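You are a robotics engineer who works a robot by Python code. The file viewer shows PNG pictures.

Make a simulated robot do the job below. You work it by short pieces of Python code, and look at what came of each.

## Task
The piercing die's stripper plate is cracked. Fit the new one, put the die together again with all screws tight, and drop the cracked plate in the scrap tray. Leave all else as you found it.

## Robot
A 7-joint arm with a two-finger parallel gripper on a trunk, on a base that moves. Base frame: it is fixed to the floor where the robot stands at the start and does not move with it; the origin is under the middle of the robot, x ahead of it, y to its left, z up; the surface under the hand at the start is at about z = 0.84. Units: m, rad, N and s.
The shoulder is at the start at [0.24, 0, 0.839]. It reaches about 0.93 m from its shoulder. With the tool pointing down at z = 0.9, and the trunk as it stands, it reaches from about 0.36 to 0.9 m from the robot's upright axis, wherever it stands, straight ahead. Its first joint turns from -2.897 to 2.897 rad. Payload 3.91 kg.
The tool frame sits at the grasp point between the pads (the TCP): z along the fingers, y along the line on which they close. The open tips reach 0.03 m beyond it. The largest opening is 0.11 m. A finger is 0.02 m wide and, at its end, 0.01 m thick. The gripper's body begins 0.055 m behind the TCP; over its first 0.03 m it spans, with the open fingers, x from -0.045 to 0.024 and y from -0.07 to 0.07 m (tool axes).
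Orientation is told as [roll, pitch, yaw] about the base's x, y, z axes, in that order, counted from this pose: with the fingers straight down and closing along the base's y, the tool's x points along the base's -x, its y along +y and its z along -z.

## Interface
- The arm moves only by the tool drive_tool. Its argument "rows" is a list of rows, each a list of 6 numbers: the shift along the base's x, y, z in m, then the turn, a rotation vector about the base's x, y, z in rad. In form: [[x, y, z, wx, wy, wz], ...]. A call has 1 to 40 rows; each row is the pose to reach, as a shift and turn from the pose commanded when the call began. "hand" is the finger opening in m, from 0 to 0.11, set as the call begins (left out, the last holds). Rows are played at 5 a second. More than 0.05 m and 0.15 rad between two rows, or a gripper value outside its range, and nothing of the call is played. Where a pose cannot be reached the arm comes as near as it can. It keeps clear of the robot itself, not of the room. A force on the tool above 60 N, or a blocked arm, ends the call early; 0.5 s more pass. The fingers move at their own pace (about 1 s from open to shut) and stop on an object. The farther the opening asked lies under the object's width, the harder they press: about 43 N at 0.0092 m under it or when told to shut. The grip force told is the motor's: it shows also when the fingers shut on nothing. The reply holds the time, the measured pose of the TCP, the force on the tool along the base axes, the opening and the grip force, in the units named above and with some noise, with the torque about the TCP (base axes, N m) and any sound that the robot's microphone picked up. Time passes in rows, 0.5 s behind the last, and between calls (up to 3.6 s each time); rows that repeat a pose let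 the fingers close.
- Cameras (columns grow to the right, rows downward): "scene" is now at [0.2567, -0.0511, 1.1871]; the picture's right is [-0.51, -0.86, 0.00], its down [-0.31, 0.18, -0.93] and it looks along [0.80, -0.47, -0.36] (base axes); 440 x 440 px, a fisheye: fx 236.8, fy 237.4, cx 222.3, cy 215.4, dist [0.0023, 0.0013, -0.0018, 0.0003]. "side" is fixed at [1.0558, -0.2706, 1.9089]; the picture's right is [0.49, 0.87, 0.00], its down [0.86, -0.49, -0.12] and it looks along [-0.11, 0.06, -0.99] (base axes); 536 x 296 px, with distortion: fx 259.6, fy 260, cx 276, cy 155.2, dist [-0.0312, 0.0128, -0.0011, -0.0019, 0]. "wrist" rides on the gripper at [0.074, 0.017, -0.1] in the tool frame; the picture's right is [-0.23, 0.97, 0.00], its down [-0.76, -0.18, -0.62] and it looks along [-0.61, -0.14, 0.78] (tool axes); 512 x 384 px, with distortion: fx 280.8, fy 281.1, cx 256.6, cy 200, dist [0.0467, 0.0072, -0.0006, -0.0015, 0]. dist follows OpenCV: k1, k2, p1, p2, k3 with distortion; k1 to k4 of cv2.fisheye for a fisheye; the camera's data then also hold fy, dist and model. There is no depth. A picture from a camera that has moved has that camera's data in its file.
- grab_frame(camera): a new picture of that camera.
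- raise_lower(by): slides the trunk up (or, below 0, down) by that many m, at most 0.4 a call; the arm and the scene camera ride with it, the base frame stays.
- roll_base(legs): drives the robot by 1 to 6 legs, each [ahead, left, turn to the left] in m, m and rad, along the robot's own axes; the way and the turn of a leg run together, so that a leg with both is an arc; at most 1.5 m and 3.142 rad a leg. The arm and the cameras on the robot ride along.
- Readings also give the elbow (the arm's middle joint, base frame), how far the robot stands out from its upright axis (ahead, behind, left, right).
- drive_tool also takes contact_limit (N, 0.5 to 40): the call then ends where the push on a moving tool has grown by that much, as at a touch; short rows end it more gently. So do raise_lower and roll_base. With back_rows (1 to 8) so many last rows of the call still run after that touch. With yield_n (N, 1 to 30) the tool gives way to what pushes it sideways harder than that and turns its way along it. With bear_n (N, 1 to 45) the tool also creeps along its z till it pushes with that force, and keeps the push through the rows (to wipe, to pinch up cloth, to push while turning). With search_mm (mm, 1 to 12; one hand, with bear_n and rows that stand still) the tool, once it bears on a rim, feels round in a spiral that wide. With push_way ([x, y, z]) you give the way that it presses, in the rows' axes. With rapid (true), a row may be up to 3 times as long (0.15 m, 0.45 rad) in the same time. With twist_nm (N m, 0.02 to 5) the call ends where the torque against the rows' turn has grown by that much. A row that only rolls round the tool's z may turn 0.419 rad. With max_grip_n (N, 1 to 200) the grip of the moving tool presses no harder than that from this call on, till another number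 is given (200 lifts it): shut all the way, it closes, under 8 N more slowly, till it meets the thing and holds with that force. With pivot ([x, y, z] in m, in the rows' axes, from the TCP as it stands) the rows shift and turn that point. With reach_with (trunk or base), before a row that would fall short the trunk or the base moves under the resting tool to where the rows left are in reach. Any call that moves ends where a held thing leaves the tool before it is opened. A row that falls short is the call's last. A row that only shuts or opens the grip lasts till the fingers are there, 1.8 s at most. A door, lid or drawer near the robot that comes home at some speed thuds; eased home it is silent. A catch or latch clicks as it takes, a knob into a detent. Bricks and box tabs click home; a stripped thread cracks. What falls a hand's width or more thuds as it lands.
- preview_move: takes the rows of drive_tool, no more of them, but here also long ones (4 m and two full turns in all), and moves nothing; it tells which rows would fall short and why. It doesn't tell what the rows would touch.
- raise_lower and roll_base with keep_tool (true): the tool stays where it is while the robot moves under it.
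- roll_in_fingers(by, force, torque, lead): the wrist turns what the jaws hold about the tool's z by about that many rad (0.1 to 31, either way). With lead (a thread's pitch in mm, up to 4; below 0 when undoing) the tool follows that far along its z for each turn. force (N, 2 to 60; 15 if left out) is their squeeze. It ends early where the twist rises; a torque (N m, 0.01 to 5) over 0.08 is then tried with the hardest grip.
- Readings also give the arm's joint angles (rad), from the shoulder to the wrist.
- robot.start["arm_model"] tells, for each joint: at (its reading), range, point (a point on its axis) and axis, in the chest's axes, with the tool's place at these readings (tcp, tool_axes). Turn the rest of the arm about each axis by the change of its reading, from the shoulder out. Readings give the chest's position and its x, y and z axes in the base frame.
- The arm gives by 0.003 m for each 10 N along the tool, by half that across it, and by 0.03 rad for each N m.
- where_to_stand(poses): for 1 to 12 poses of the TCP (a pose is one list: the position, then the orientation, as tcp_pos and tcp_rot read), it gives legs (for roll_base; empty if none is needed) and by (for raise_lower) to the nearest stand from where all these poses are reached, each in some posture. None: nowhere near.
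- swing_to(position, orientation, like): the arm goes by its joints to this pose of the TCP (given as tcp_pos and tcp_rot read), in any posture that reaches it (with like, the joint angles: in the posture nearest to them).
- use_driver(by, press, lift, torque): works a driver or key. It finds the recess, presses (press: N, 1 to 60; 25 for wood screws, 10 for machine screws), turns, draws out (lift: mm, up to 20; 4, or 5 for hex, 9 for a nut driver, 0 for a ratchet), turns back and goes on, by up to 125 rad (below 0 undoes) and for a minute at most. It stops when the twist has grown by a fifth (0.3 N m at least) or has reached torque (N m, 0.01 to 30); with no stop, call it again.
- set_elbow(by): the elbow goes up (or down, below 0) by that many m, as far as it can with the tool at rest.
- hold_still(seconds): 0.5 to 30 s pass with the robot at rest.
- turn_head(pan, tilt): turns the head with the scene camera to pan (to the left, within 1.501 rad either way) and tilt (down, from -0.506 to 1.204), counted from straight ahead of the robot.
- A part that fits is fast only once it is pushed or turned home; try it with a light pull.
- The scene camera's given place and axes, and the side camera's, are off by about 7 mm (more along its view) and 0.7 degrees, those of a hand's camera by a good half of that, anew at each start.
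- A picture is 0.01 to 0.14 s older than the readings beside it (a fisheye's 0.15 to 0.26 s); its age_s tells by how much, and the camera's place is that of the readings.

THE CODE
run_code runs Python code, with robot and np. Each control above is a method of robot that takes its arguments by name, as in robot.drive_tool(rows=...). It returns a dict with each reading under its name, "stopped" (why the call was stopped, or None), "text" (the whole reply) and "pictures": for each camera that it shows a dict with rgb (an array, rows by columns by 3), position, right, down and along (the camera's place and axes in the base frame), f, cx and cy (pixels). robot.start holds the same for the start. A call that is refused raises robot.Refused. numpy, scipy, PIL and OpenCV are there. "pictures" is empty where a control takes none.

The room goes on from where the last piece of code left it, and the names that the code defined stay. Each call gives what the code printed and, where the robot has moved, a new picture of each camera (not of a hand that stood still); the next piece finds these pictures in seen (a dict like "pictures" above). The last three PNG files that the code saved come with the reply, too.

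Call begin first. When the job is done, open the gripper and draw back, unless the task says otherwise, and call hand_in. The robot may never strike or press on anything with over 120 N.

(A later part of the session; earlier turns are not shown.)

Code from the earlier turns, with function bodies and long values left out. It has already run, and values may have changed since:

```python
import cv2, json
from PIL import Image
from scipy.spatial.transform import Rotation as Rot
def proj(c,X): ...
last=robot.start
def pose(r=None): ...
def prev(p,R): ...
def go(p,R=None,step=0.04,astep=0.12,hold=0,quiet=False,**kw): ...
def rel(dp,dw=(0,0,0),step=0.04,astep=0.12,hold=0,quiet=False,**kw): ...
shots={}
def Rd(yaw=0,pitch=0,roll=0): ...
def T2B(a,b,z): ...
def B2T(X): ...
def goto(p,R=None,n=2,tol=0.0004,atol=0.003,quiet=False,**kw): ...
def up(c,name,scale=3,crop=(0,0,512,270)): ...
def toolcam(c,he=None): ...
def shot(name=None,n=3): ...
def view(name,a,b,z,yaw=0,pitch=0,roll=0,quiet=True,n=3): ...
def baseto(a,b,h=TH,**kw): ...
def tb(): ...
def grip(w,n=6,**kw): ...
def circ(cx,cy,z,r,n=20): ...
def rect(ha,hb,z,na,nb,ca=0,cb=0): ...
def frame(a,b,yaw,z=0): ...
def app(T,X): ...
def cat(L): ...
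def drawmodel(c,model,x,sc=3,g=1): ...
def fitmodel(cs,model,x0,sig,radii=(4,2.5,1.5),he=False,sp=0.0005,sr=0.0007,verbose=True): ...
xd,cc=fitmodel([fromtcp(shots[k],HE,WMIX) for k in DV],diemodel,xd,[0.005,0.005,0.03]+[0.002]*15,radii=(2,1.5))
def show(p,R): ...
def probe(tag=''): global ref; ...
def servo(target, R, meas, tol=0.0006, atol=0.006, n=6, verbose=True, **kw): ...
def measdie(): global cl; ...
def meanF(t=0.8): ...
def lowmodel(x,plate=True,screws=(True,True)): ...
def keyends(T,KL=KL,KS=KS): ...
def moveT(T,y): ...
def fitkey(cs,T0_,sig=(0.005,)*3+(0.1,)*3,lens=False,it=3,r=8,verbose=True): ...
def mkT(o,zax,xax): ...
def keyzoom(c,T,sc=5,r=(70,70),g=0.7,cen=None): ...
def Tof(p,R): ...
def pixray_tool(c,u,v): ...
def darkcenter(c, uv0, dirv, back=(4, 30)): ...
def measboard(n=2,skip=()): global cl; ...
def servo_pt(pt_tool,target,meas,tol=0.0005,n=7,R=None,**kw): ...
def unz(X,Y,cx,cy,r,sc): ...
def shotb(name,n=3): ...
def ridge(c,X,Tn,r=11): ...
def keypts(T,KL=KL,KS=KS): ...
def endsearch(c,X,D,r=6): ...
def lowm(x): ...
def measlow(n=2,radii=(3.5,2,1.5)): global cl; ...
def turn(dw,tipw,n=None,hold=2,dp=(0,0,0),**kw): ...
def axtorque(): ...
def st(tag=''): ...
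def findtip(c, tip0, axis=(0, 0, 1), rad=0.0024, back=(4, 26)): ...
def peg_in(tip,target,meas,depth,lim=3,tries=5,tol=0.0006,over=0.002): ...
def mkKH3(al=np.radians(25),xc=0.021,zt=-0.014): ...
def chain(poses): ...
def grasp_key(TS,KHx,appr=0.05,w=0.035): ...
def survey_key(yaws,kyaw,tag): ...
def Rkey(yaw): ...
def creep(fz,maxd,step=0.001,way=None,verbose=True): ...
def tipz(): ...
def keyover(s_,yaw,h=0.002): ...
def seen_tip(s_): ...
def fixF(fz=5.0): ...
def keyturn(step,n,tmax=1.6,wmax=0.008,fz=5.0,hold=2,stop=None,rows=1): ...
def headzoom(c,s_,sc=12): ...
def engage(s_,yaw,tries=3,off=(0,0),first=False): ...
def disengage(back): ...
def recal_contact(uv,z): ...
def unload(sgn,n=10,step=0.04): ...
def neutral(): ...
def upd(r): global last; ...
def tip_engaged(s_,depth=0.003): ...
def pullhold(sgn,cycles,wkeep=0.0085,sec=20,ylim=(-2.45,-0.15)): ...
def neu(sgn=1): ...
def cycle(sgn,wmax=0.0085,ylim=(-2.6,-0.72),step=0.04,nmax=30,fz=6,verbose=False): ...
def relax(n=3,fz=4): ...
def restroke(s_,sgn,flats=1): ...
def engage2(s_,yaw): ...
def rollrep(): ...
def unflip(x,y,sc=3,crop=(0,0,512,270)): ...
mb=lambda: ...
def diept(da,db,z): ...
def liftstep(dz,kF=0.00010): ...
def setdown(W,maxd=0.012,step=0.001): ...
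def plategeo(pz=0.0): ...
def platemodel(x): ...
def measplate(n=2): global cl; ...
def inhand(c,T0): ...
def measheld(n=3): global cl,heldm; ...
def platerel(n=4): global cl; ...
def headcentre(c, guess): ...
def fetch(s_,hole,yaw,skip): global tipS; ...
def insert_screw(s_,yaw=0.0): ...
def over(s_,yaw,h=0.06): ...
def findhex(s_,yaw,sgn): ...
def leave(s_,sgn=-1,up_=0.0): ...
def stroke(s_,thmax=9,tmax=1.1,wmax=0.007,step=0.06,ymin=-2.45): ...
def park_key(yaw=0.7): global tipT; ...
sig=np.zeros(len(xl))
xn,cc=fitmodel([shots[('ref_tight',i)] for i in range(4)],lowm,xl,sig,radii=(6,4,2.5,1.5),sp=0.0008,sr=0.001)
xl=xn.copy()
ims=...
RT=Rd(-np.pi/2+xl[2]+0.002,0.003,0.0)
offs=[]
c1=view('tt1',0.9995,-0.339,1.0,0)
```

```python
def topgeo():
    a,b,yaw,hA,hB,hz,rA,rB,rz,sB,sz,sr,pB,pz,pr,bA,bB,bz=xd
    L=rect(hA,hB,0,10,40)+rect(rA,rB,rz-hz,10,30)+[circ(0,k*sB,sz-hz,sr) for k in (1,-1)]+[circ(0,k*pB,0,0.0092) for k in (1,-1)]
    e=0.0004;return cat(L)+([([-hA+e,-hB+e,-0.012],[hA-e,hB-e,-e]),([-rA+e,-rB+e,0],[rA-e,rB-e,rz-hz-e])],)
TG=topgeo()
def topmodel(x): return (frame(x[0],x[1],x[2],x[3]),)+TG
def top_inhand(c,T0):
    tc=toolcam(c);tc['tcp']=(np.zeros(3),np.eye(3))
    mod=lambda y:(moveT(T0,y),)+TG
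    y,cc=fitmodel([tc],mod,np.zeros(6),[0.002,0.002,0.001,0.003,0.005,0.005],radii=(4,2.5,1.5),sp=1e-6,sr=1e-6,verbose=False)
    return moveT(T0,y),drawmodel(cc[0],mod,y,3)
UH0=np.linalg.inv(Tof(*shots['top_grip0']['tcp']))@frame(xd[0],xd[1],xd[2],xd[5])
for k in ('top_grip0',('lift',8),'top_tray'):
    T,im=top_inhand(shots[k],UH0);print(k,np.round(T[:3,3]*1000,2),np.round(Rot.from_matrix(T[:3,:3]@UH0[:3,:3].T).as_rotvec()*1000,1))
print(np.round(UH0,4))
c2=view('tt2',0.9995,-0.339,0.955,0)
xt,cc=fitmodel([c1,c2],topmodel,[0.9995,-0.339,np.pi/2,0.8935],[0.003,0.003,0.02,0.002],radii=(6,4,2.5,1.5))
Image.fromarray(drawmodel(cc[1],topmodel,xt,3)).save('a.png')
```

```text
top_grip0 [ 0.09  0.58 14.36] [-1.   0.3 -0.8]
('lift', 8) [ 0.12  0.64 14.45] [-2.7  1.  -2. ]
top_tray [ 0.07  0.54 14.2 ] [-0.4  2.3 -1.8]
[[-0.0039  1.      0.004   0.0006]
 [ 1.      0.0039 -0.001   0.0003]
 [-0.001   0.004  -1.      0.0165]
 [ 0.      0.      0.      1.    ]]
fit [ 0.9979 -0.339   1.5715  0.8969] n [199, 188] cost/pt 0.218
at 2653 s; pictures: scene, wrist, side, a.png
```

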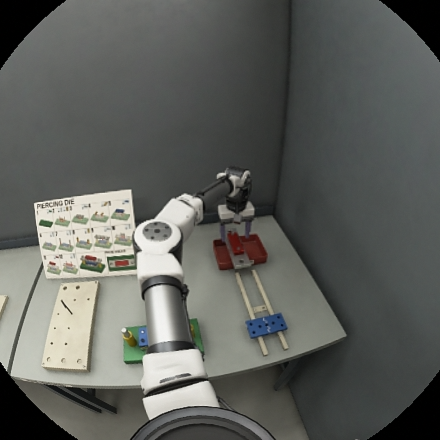

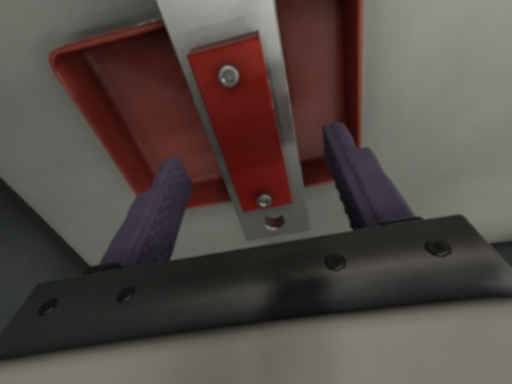

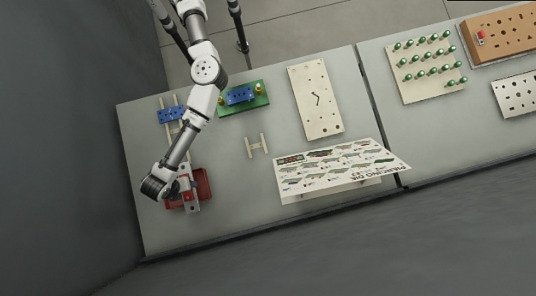

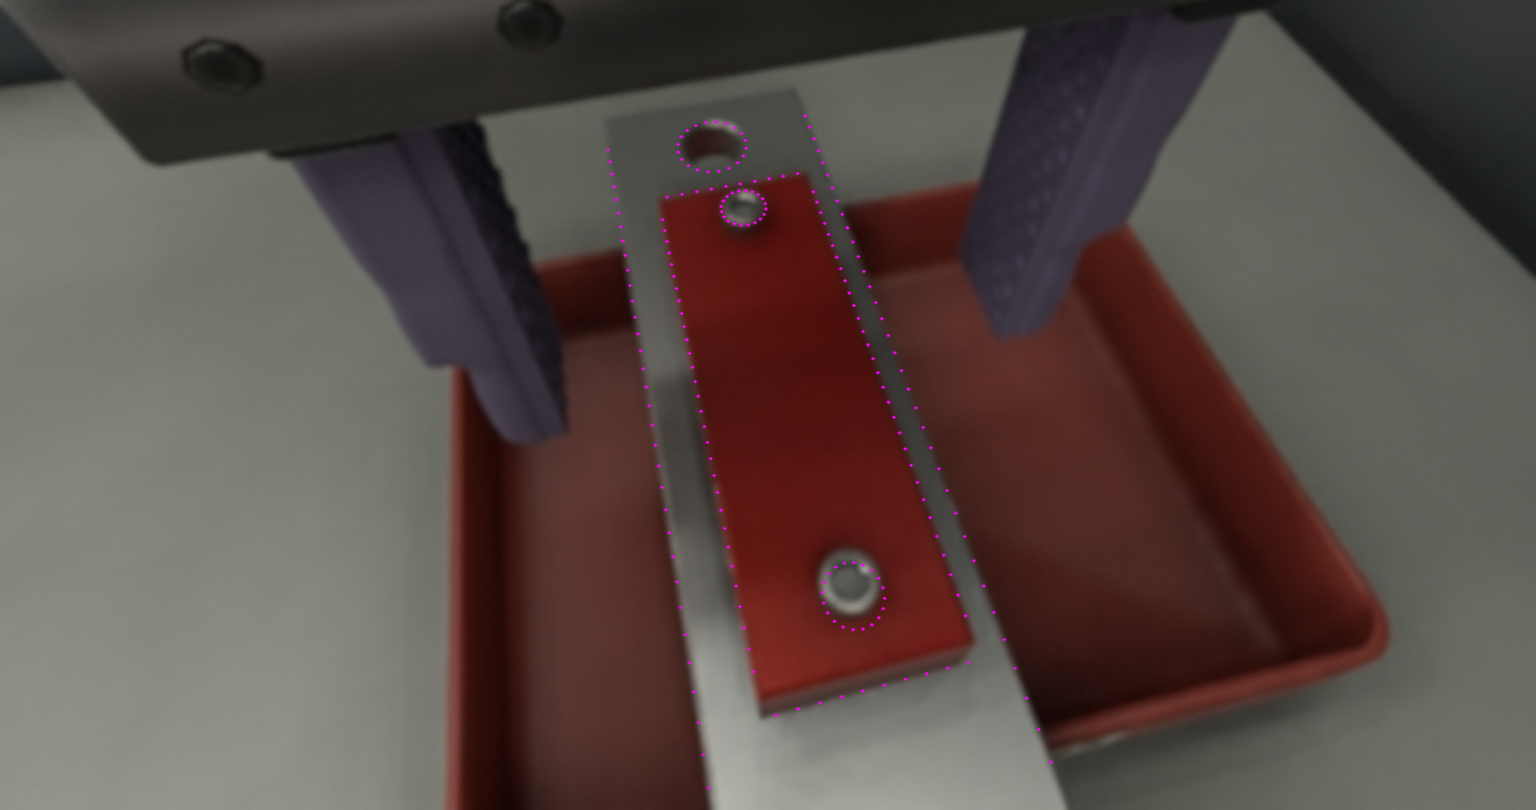

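```python
def match(c,ref,box,r=12):
    x0,y0,x1,y1=box;f=lambda im:cv2.resize(im['rgb'].astype(np.float32),None,fx=4,fy=4,interpolation=cv2.INTER_CUBIC)
    A=f(ref)[4*y0:4*y1,4*x0:4*x1];B=f(c)[4*(y0-r):4*(y1+r),4*(x0-r):4*(x1+r)]
    m=cv2.matchTemplate(B,A,cv2.TM_CCOEFF_NORMED);j,i=np.unravel_index(m.argmax(),m.shape);return np.array([i/4-r,j/4-r]),m.max()
ref=shots['top_tray'];pT,RTT=ref['tcp']
scrT=app(UH0,np.array([[0,0.0401,0.0242]]))[0];print(scrT,proj(toolcam(ref),[scrT]))
def topoff(c):
    d,q=match(c,ref,(208,96,244,132));u0=np.array([226.,114.])
    def P(u):
        o,dd=pixray_tool(c,*u);return o+dd*(scrT[2]-o[2])/dd[2]
    return P(u0+d)-P(u0),d,q
go(pT+[0,0,0.015],RTT,step=0.01,hold=2,quiet=True,contact_limit=4)
goto(pT,RTT,step=0.004,contact_limit=4)
for i in range(5):
    c=shot('tmp',3);e,d,q=topoff(c);print(np.round(e*1000,2),d,round(q,2),tb())
    dz=pT[2]-pose()[0][2]
    if np.hypot(*e[:2])<0.0005 and abs(dz)<0.001 or i==4: break
    rel(pose()[1]@e*0.7+[0,0,dz*0.7],hold=3,quiet=True)
Image.fromarray(np.hstack([cv2.resize(x['rgb'][:270,100:400][::-1,::-1],None,fx=3,fy=3,interpolation=cv2.INTER_CUBIC) for x in (ref,c)])).save('a.png')
```

```text
[ 0.0408  0.0004 -0.0075] [[225.1922 110.9431]]
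t 2657.9 abz [ 0.9998 -0.3369  0.9107] rpy [ 0.    -0.003  0.007] F [-0.5 -0.4  0. ] T [0.01 0.01 0.01] w 0.0753 g 0.1 stop None
    mean force: [0.01, -0.06, 0.59]
[ 0.17 -1.15  0.  ] [-3.25  0.25] 0.99 [ 0.9998 -0.3369  0.9107]
[-0.03 -0.29  0.  ] [-0.75  0.25] 0.99 [ 1.0001 -0.3378  0.9107]
at 2659 s; pictures: scene, wrist, side, a.png
```

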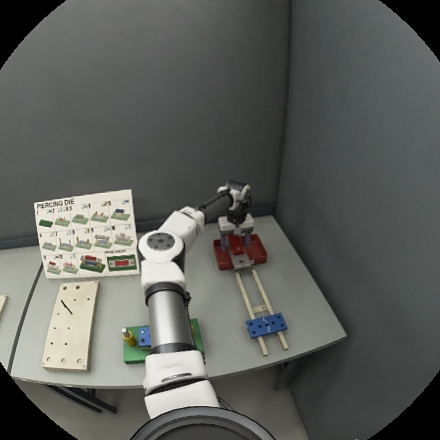

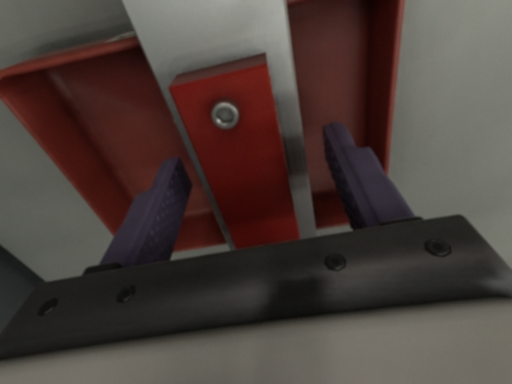

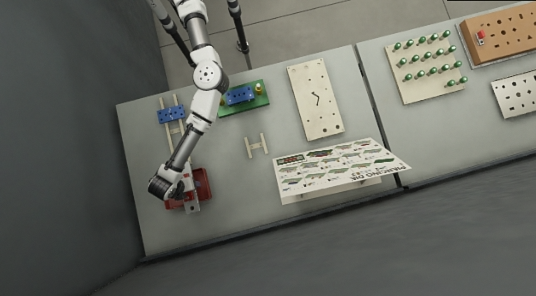

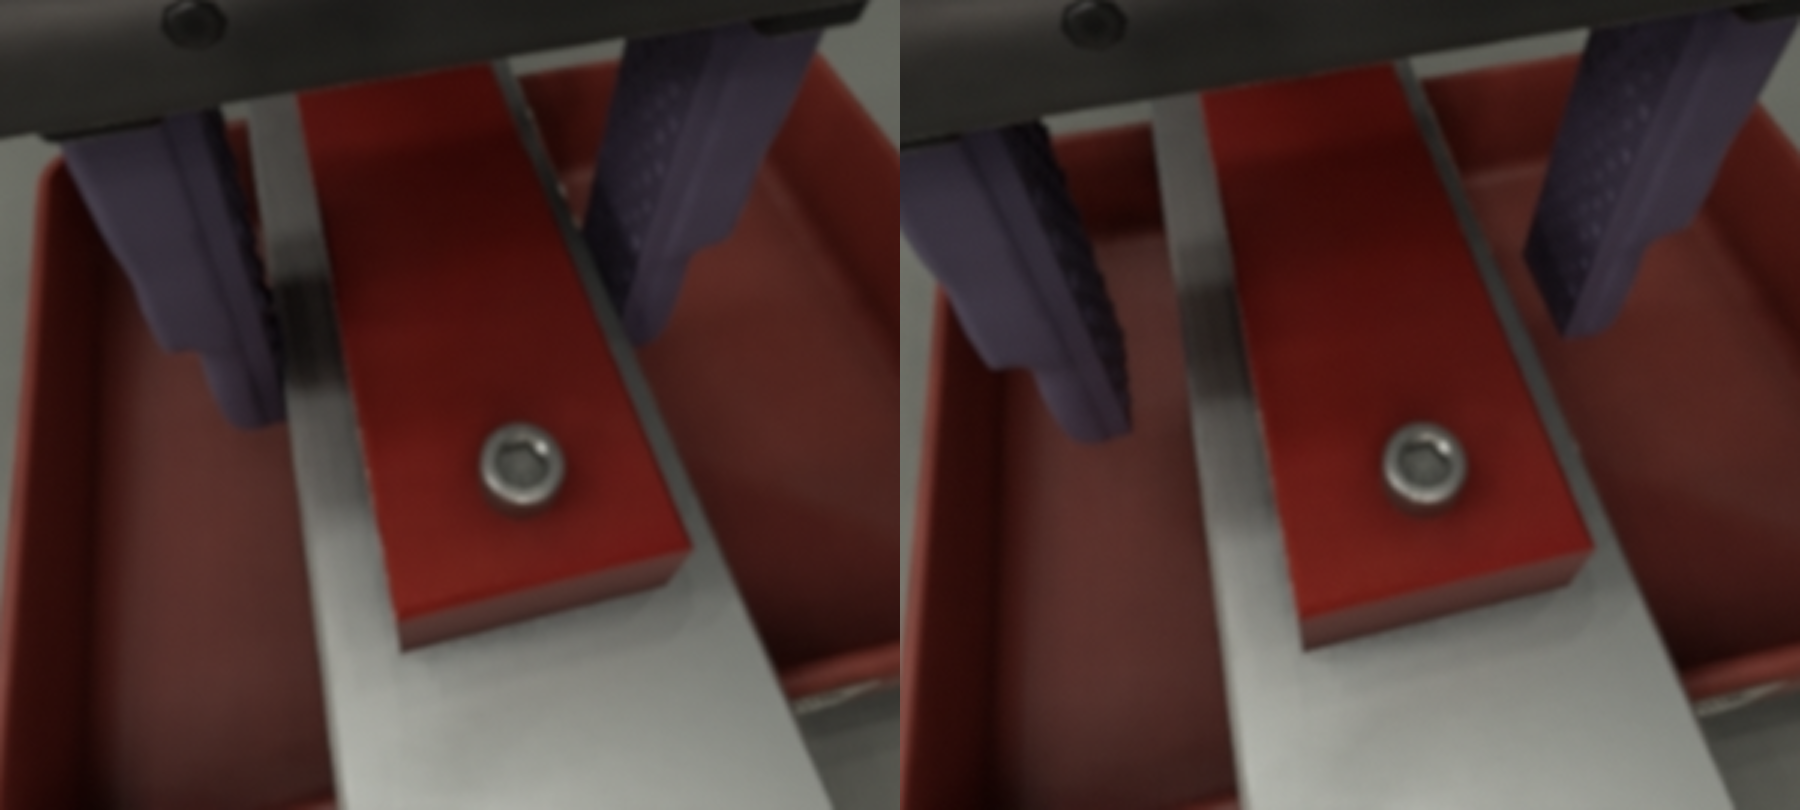

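```python
grip(0.060,4);grip(0.0,8,max_grip_n=15);grip(0.0,4,max_grip_n=200)
rel([0,0,0.006],step=0.002,hold=3,quiet=True);meanF()
rel([0,0,0.04],step=0.006,hold=1,quiet=True,contact_limit=7)
rel([0,0,0.07],step=0.012,hold=3,quiet=True);meanF()
c=shot('top_inhand2',4);print(topoff(c))
for k in ('top_grip0',('lift',8),'top_inhand2'):
    T,im=top_inhand(shots[k],UH0);print(k,np.round(T[:3,3]*1000,2),np.round(Rot.from_matrix(T[:3,:3]@UH0[:3,:3].T).as_rotvec()*1000,1))
Image.fromarray(im).save('a.png')
```

```text
t 2660.2 abz [ 1.0001 -0.3378  0.9107] rpy [ 0.    -0.003  0.007] F [ 1.5 -0.   0.3] T [-0.01  0.03  0.01] w 0.0603 g 0.1 stop None
    mean force: [0.07, -0.15, 0.03]
t 2662.6 abz [ 1.     -0.3379  0.9097] rpy [-0.001 -0.003  0.007] F [ 0.2 -0.6  0. ] T [0.01 0.   0.  ] w 0.0561 g 13.5 stop None
    mean force: [-0.13, -0.34, 0.23]
t 2663.5 abz [ 0.9999 -0.3378  0.9097] rpy [-0.001 -0.003  0.007] F [-0.7 -1.8  0. ] T [-0.05  0.02  0.01] w 0.0557 g 41.7 stop None
    mean force: [-0.45, -1.4, 0.26]
   abz [ 1.0011 -0.3379  0.9115] mean F [-0.15 -0.19 -9.27] T [ 0.    0.   -0.03] w 0.0558
   abz [ 1.0012 -0.3369  1.0249] mean F [-0.08  0.12 -9.61] T [ 0.    0.02 -0.01] w 0.0558
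(array([-0.0003,  0.    ,  0.    ]), array([0.25, 0.75]), np.float32(0.9879031))
top_grip0 [ 0.09  0.58 14.36] [-1.   0.3 -0.8]
('lift', 8) [ 0.12  0.64 14.45] [-2.7  1.  -2. ]
top_inhand2 [ 2.3   0.58 13.97] [-0.9  2.5  0.3]
at 2671 s; pictures: scene, wrist, side, a.png
```

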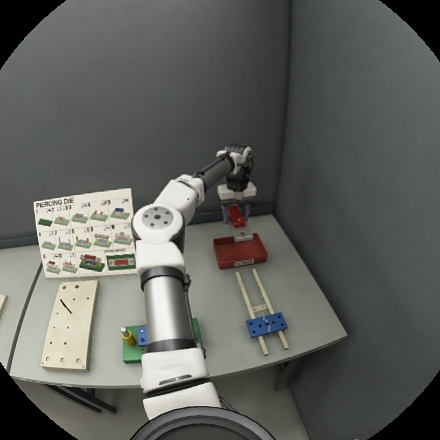

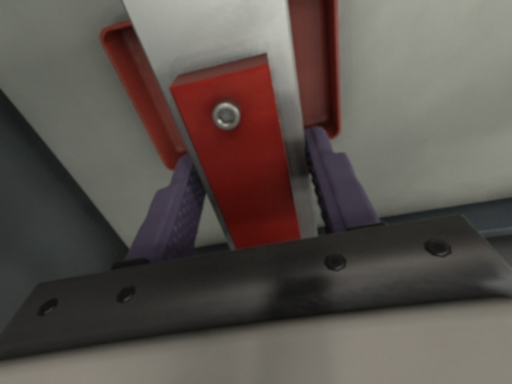

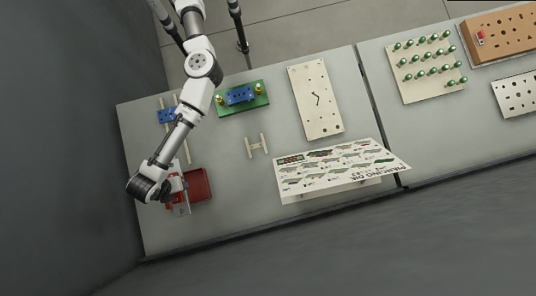

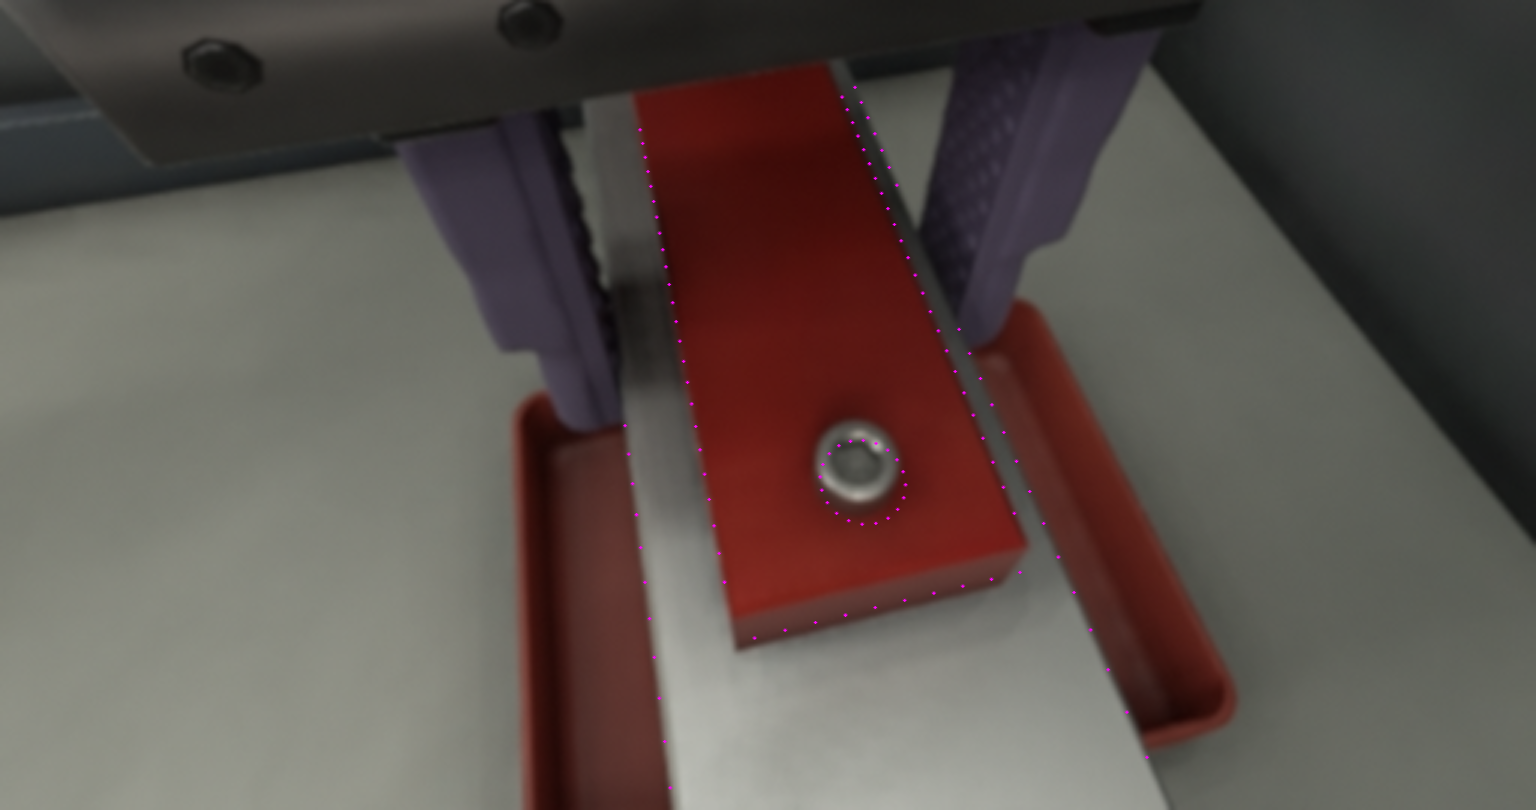

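```python
RT=Rd(-1.5495,0.003,0.0);pD=T2B(0.6930,-0.0500,0.945)
go(T2B(0.86,-0.22,1.04),Rd(-0.7),step=0.025,astep=0.08,quiet=True)
t=prev(pD+[0,0,0.095],RT);assert 'every row' in t,t
go(pD+[0,0,0.095],RT,step=0.025,astep=0.08,hold=2,quiet=True)
go(pD+[0,0,0.043],RT,step=0.008,hold=2,contact_limit=6)
goto(pD+[0,0,0.036],RT,tol=0.0007,atol=0.004,n=3);meanF()
c=shot('tmp',3)
Image.fromarray(np.hstack([cv2.resize(x['rgb'][:270][::-1,::-1],None,fx=1.9,fy=1.9,interpolation=cv2.INTER_CUBIC) for x in (shots[('lift',6)],c)])).save('a.png')
s=robot.grab_frame(camera='scene')['pictures']['scene'];Image.fromarray(cv2.resize(s['rgb'][280:380,105:225],None,fx=8,fy=8,interpolation=cv2.INTER_CUBIC)).save('b.png')
```

```text
t 2678.8 abz [ 0.6957 -0.0503  0.9866] rpy [ 0.    -0.002 -1.55 ] F [ 0.6  0.6 -9.7] T [-0.    0.01 -0.02] w 0.0558 g 42.5 stop None
    mean force: [-0.42, -0.48, -9.68]
t 2681.6 abz [ 0.6919 -0.0524  0.9816] rpy [ 0.001  0.007 -1.549] F [ -0.5   0.1 -10.2] T [0.01 0.01 0.02] w 0.0558 g 42.4 stop None
    mean force: [-0.32, 0.14, -9.52]
   abz [ 0.6919 -0.0523  0.9816] mean F [-0.08  0.15 -9.86] T [ 0.06  0.04 -0.05] w 0.0558
at 2682 s; pictures: scene, wrist, side, a.png, b.png
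```

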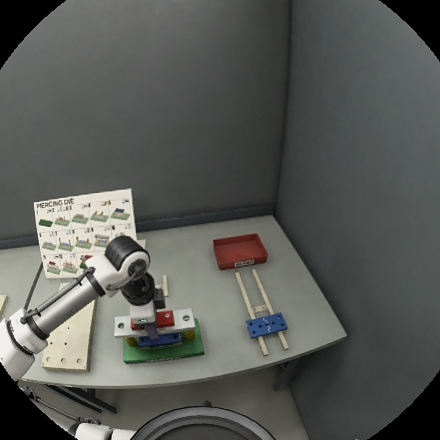

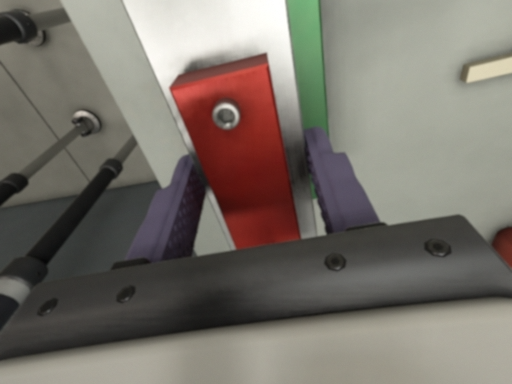

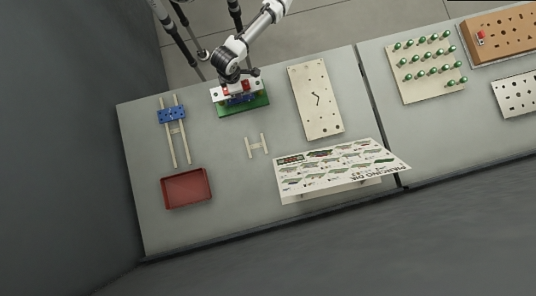

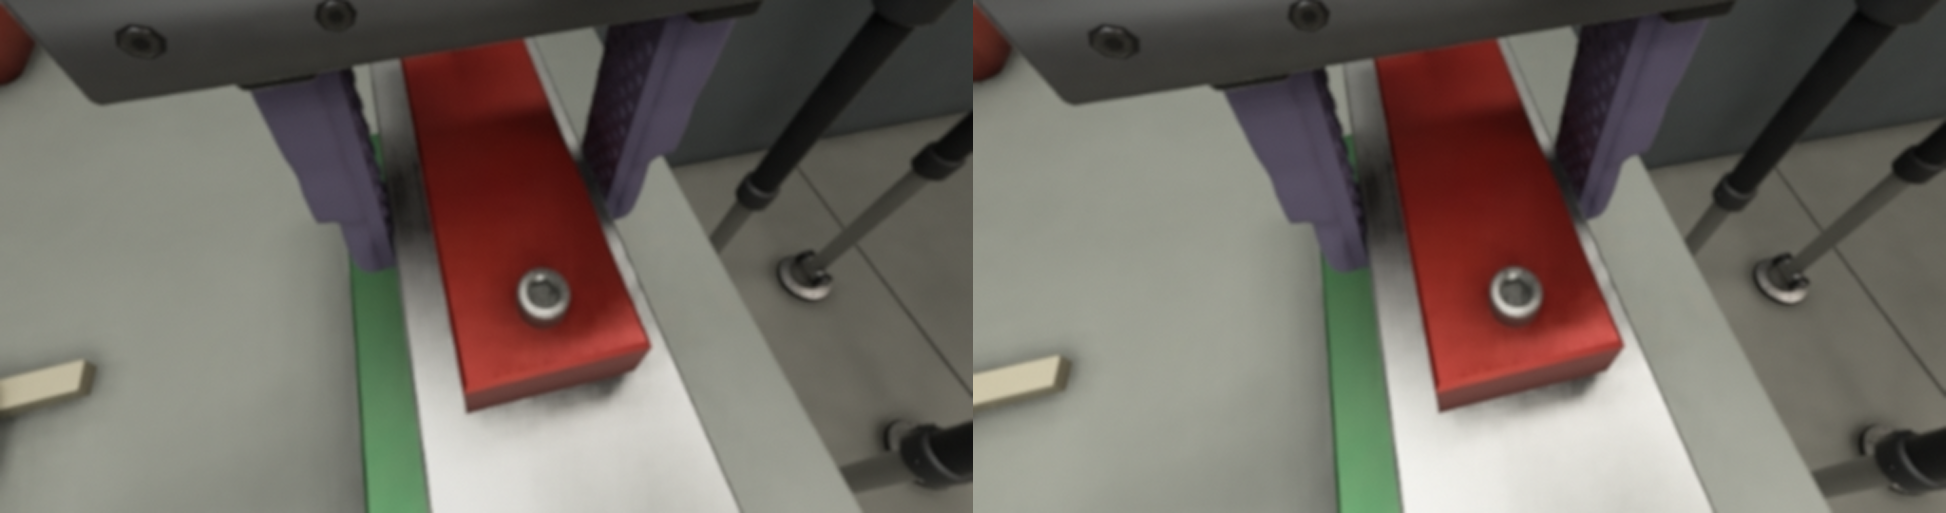

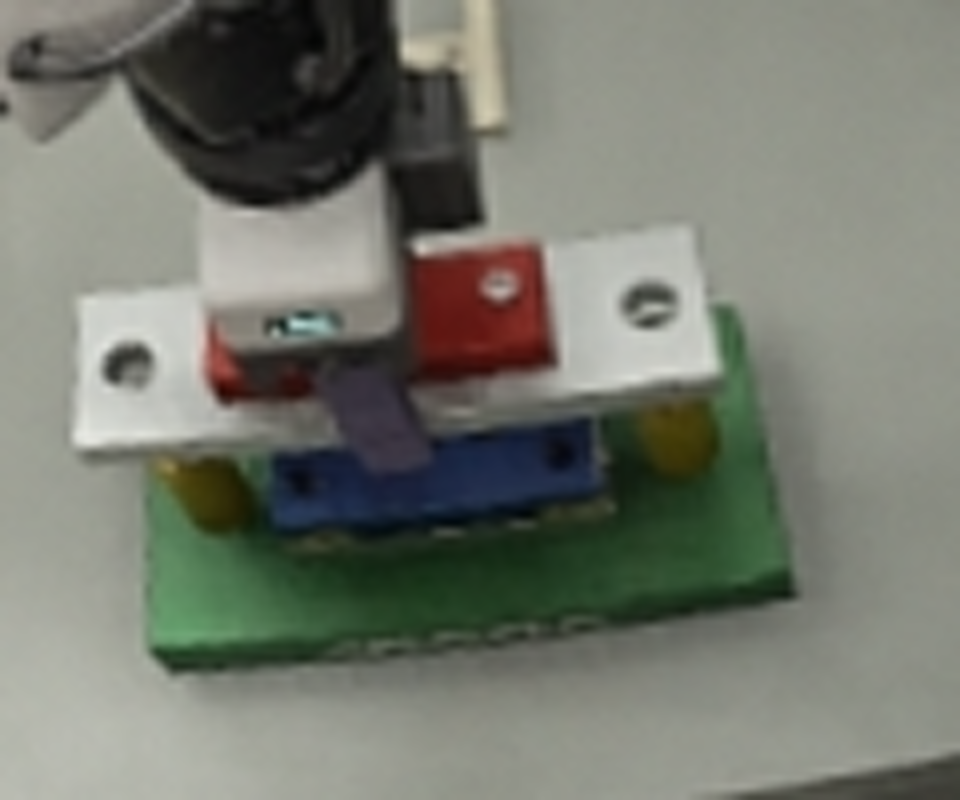

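```python
def lowerstep(dz,tg,kp=0.5,kF=0.00010):
    F=np.array(last.get('mean force',last['contact_force']));e=tg-pose()[0];d=np.zeros(3)
    if np.hypot(*F[:2])>1.8: d[:2]=np.clip(F[:2]*kF,-0.0008,0.0008)
    else: d[:2]=e[:2]*kp*(np.abs(e[:2])>0.0004)
    d[2]=-dz;rel(d,step=0.002,hold=3,quiet=True)
    print('   ',np.round(show(*pose()),4),'F',np.round(B2T(last['mean force']),1),'T',np.round(B2T(last['torque']),2),last['width'])
for i in range(3): lowerstep(0.001,pD)
for i in range(14):
    lowerstep(0.0013,pD)
    if last['mean force'][2]>-4 or last['stopped']: break
s=robot.grab_frame(camera='scene')['pictures']['scene'];Image.fromarray(cv2.resize(s['rgb'][280:380,105:225],None,fx=8,fy=8,interpolation=cv2.INTER_CUBIC)).save('b.png')
```

```text
[ 0.6937 -0.0498  0.9801  0.001   0.007  -1.5487] F [-0.1 -0.1 -9.3] T [ 0.04  0.01 -0.02] 0.0558
    [ 0.691  -0.0521  0.9795  0.001   0.007  -1.5487] F [ 0.1 -0.4 -9.4] T [-0.01 -0.   -0.04] 0.0558
    [ 0.6928 -0.0478  0.9795  0.001   0.007  -1.5487] F [-0.3  0.1 -9.6] T [ 0.01  0.01 -0.05] 0.0558
    [ 0.6936 -0.0491  0.977   0.001   0.007  -1.5487] F [ 0.2 -0.2 -9.4] T [-0.01  0.01  0.01] 0.0558
    [ 0.6926 -0.0495  0.9764  0.001   0.007  -1.5487] F [-0.3 -0.2 -9.8] T [-0.02  0.05  0.03] 0.0558
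    [ 0.6937 -0.0522  0.9748  0.001   0.007  -1.5487] F [ 0.  -0.2 -9.6] T [ 0.02 -0.    0.  ] 0.0558
    [ 0.6925 -0.0503  0.9724  0.      0.005  -1.5507] F [ 0.3 -0.2 -9.6] T [ 0.   -0.01 -0.01] 0.0558
    [ 0.6924 -0.0497  0.9727  0.002   0.008  -1.5467] F [ 1.  -0.3 -8.7] T [-0.02 -0.    0.03] 0.0558
    [ 0.6916 -0.0497  0.9711 -0.002   0.008  -1.5497] F [ 0.2 -0.3 -9.9] T [-0.03 -0.06  0.01] 0.0558
    [ 0.6936 -0.0497  0.9707 -0.002   0.008  -1.5497] F [-0.3 -0.4 -9.8] T [-0.01 -0.    0.  ] 0.0558
    [ 0.6931 -0.05    0.9698 -0.      0.008  -1.5497] F [ 0.5 -0.7 -9.6] T [-0.   -0.02  0.01] 0.0558
    [ 0.6936 -0.0499  0.9669 -0.002   0.008  -1.5497] F [ 0.4 -0.5 -9.3] T [-0.01 -0.01  0.01] 0.0558
    [ 0.6933 -0.0491  0.966  -0.002   0.008  -1.5497] F [-0.  -0.4 -9.6] T [0.03 0.04 0.04] 0.0558
    [ 0.6932 -0.049   0.9633 -0.002   0.008  -1.5497] F [-0.3  0.6 -9.8] T [ 0.01  0.03 -0.04] 0.0558
    [ 0.6939 -0.0508  0.9616 -0.002   0.008  -1.5497] F [-0.9  0.1 -9.3] T [0.03 0.02 0.  ] 0.0558
    [ 0.6926 -0.0498  0.9619 -0.      0.008  -1.5497] F [-0.  -0.5 -9.5] T [0.   0.   0.04] 0.0558
    [ 0.6929 -0.0497  0.9607 -0.002   0.008  -1.5497] F [  0.   -0.2 -10. ] T [-0.01  0.02  0.04] 0.0558
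at 2698 s; pictures: scene, wrist, side, b.png
```

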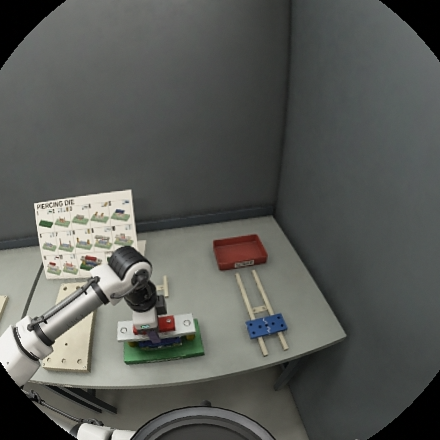

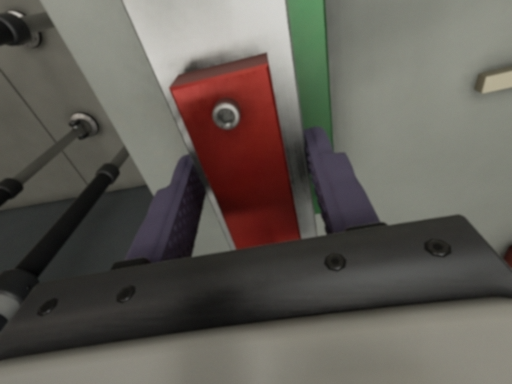

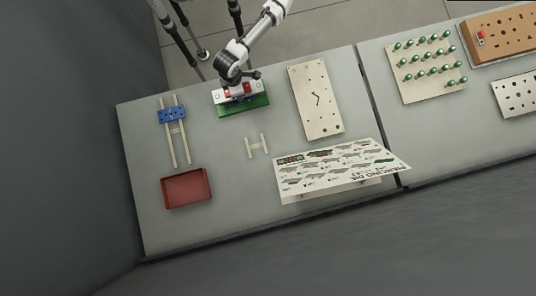

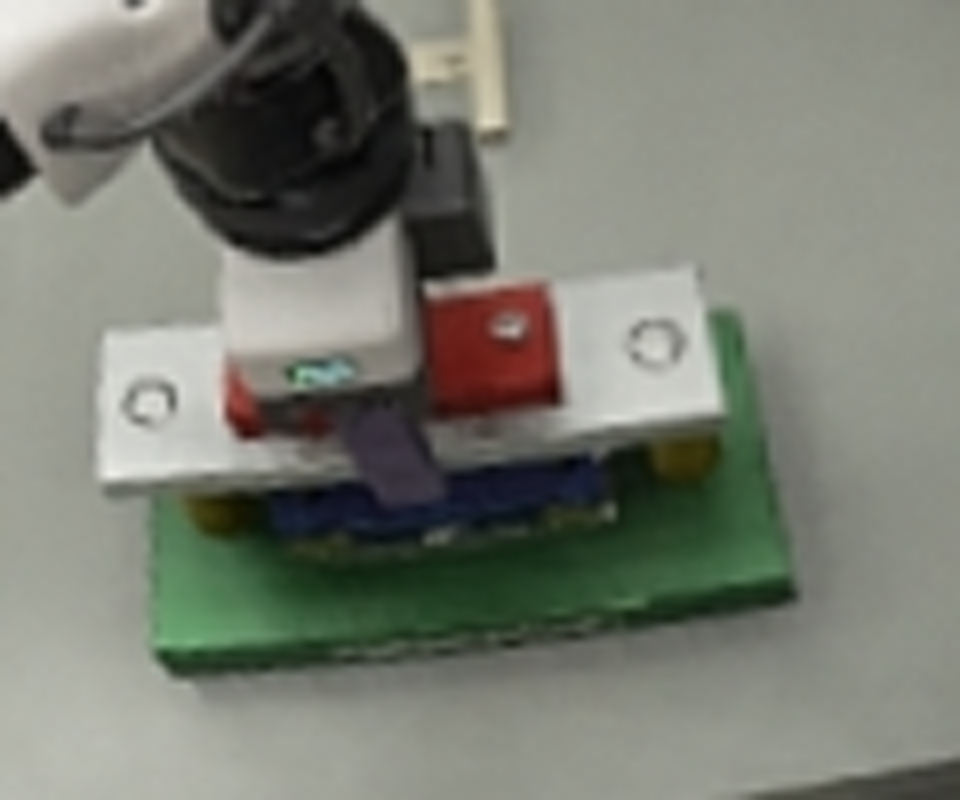

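```python
for i in range(20):
    lowerstep(0.0012,pD,kp=0.35)
    if last['mean force'][2]>-2 or last['stopped']: break
s=robot.grab_frame(camera='scene')['pictures']['scene'];Image.fromarray(cv2.resize(s['rgb'][280:380,105:225],None,fx=8,fy=8,interpolation=cv2.INTER_CUBIC)).save('b.png')
c=shot('top_seated',3);print(topoff(c))
Image.fromarray(np.hstack([cv2.resize(x['rgb'][:270][::-1,::-1],None,fx=1.9,fy=1.9,interpolation=cv2.INTER_CUBIC) for x in (shots['top_grip0'],c)])).save('a.png')
```

```text
[ 0.693  -0.0503  0.9587 -0.      0.008  -1.5497] F [ 1.1 -0.1 -9.5] T [-0.02 -0.    0.02] 0.0558
    [ 0.6927 -0.0485  0.9588 -0.002   0.008  -1.5497] F [ 0.1 -0.  -9.6] T [ 0.02 -0.   -0.01] 0.0558
    [ 0.6929 -0.0514  0.9575 -0.002   0.008  -1.5497] F [ 0.1  1.3 -9.7] T [0.02 0.03 0.04] 0.0558
    [ 0.6917 -0.051   0.9552 -0.      0.008  -1.5497] F [ 0.4  0.  -9.4] T [ 0.01 -0.02  0.01] 0.0558
    [ 0.6927 -0.0503  0.9536 -0.002   0.008  -1.5497] F [ 0.3 -0.  -9.8] T [ 0.02 -0.    0.03] 0.0558
    [ 0.6927 -0.0503  0.9536 -0.002   0.008  -1.5497] F [ 0.1  0.1 -9.8] T [0.02 0.01 0.01] 0.0558
    [ 0.6923 -0.0494  0.9537 -0.      0.008  -1.5497] F [ 0.9  0.3 -9.7] T [-0.02 -0.05  0.01] 0.0558
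    [ 0.6932 -0.0496  0.9524 -0.002   0.008  -1.5497] F [ 0.2 -0.1 -9.7] T [-0.01 -0.   -0.01] 0.0558
    [ 0.6936 -0.05    0.949  -0.002   0.008  -1.5497] F [-0.2 -0.2 -9.8] T [ 0.01  0.01 -0.01] 0.0558
    [ 0.6925 -0.0494  0.9485  0.      0.006  -1.5507] F [  0.3  -0.2 -10. ] T [-0.02 -0.04  0.  ] 0.0558
    [ 0.694  -0.0504  0.9476  0.002   0.007  -1.5517] F [ 0.1 -0.4 -9.6] T [-0.02  0.03  0.06] 0.0558
    [ 0.6916 -0.0508  0.9454  0.004   0.007  -1.5517] F [ 0.7  0.6 -9.6] T [ 0.04 -0.06  0.02] 0.0558
    [ 0.6927 -0.0502  0.9456  0.001   0.     -1.5517] F [-0.2  0.8 -7.2] T [-0.2   0.01 -0.03] 0.0558
    [ 0.6928 -0.0502  0.9453  0.001  -0.001  -1.5517] F [-0.2  1.4 -3.6] T [-0.27  0.01 -0.04] 0.0558
    [ 0.6928 -0.0502  0.9453  0.001   0.     -1.5517] F [-0.4  1.3 -0.5] T [-0.23  0.08 -0.05] 0.0558
(array([-0.0003, -0.0002,  0.    ]), array([-0.25,  1.  ]), np.float32(0.8870598))
at 2711 s; pictures: scene, wrist, side, b.png, a.png
```

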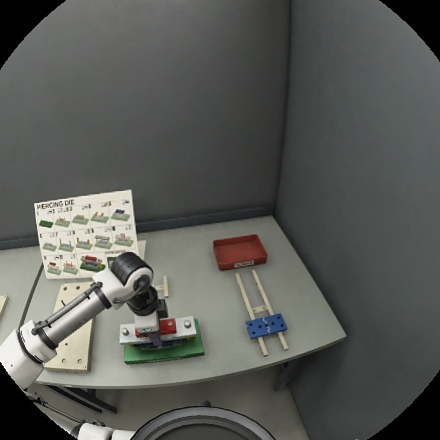

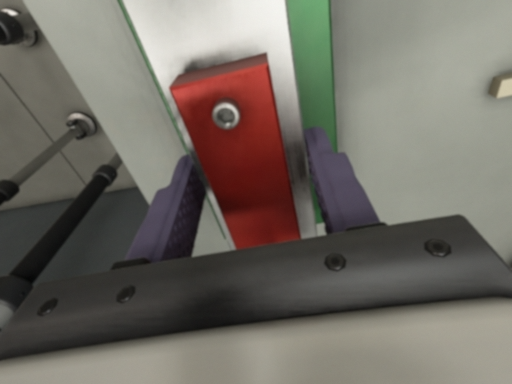

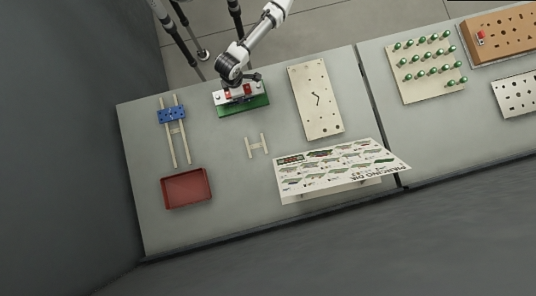

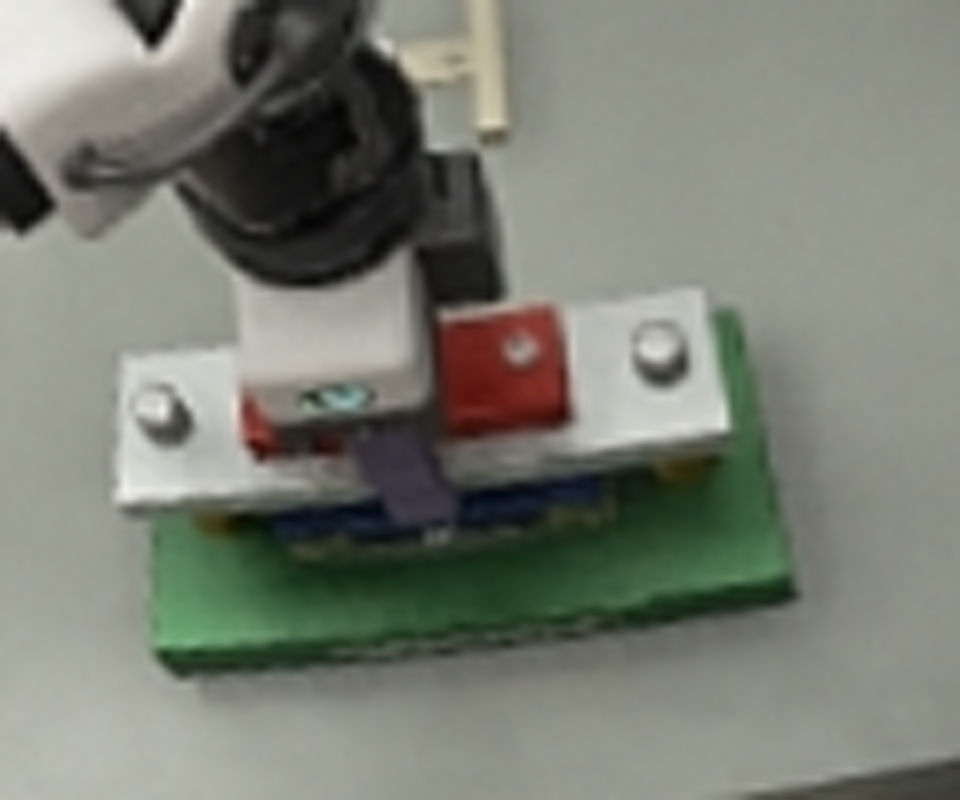

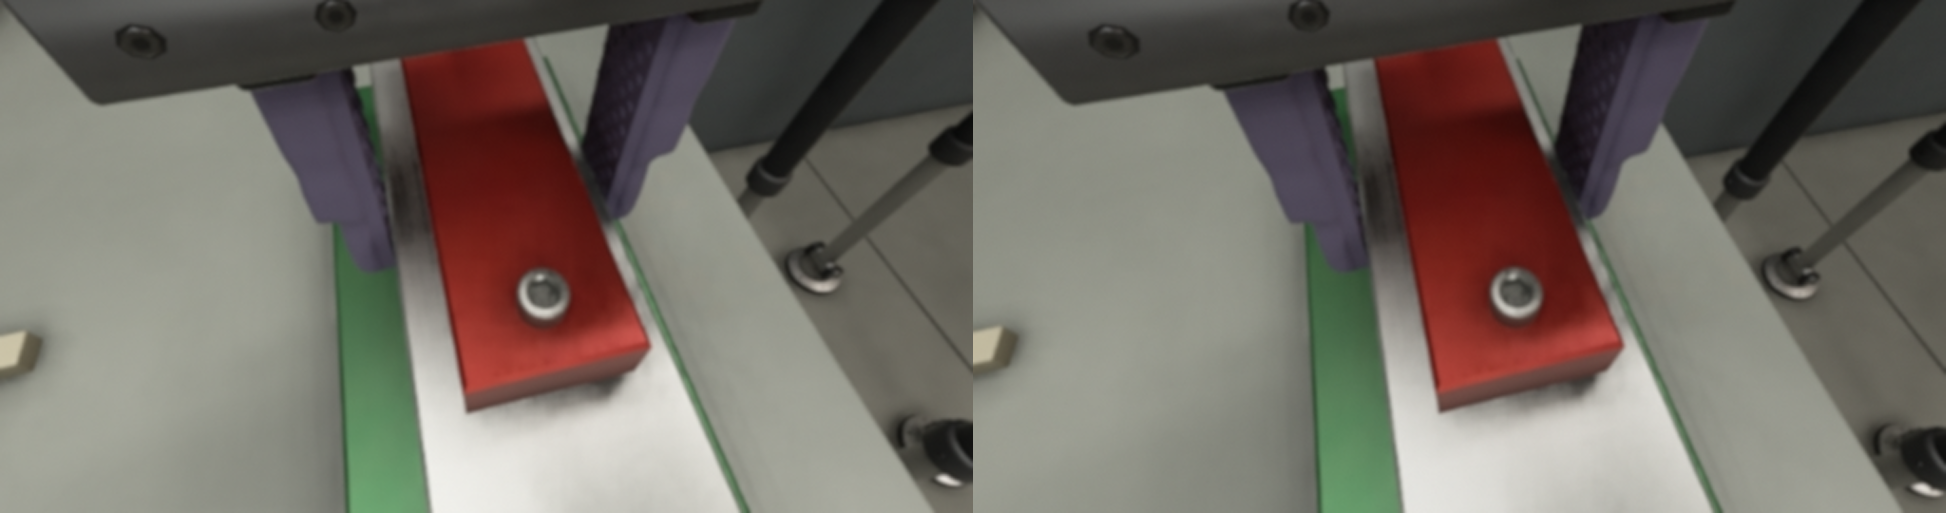

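```python
import inspect
grip(0.062,4);grip(0.075,3)
rel([0,0,0.03],step=0.005,hold=1,contact_limit=4)
rel([0,0,0.05],step=0.02,hold=2)
c=shot('rel1',3);up(c,'a.png',2)
```

```text
t 2714.0 abz [ 0.6932 -0.0502  0.9456] rpy [-0.001  0.    -1.552] F [-0.3 -0.6  0.4] T [ 0.02  0.   -0.01] w 0.0619 g 0.1 stop None
    mean force: [-0.01, 0.04, -0.82]
t 2715.2 abz [ 0.6932 -0.0504  0.9451] rpy [ 0.002  0.007 -1.554] F [-1.  -0.4 -0.3] T [-0.01  0.01 -0.02] w 0.0749 g 0.0 stop None
    mean force: [-0.01, 0.05, 0.03]
t 2716.8 abz [ 0.6933 -0.0499  0.9717] rpy [ 0.002  0.007 -1.554] F [ 0.2  0.1 -0.6] T [ 0.01  0.   -0.04] w 0.0749 g 0.1 stop None
t 2717.8 abz [ 0.6925 -0.0508  1.022 ] rpy [ 0.     0.007 -1.554] F [-0.4  0.1 -0.4] T [0.03 0.02 0.02] w 0.0749 g 0.0 stop None
    mean force: [0.15, 0.22, 0.0]
at 2718 s; pictures: scene, wrist, side, a.png
```

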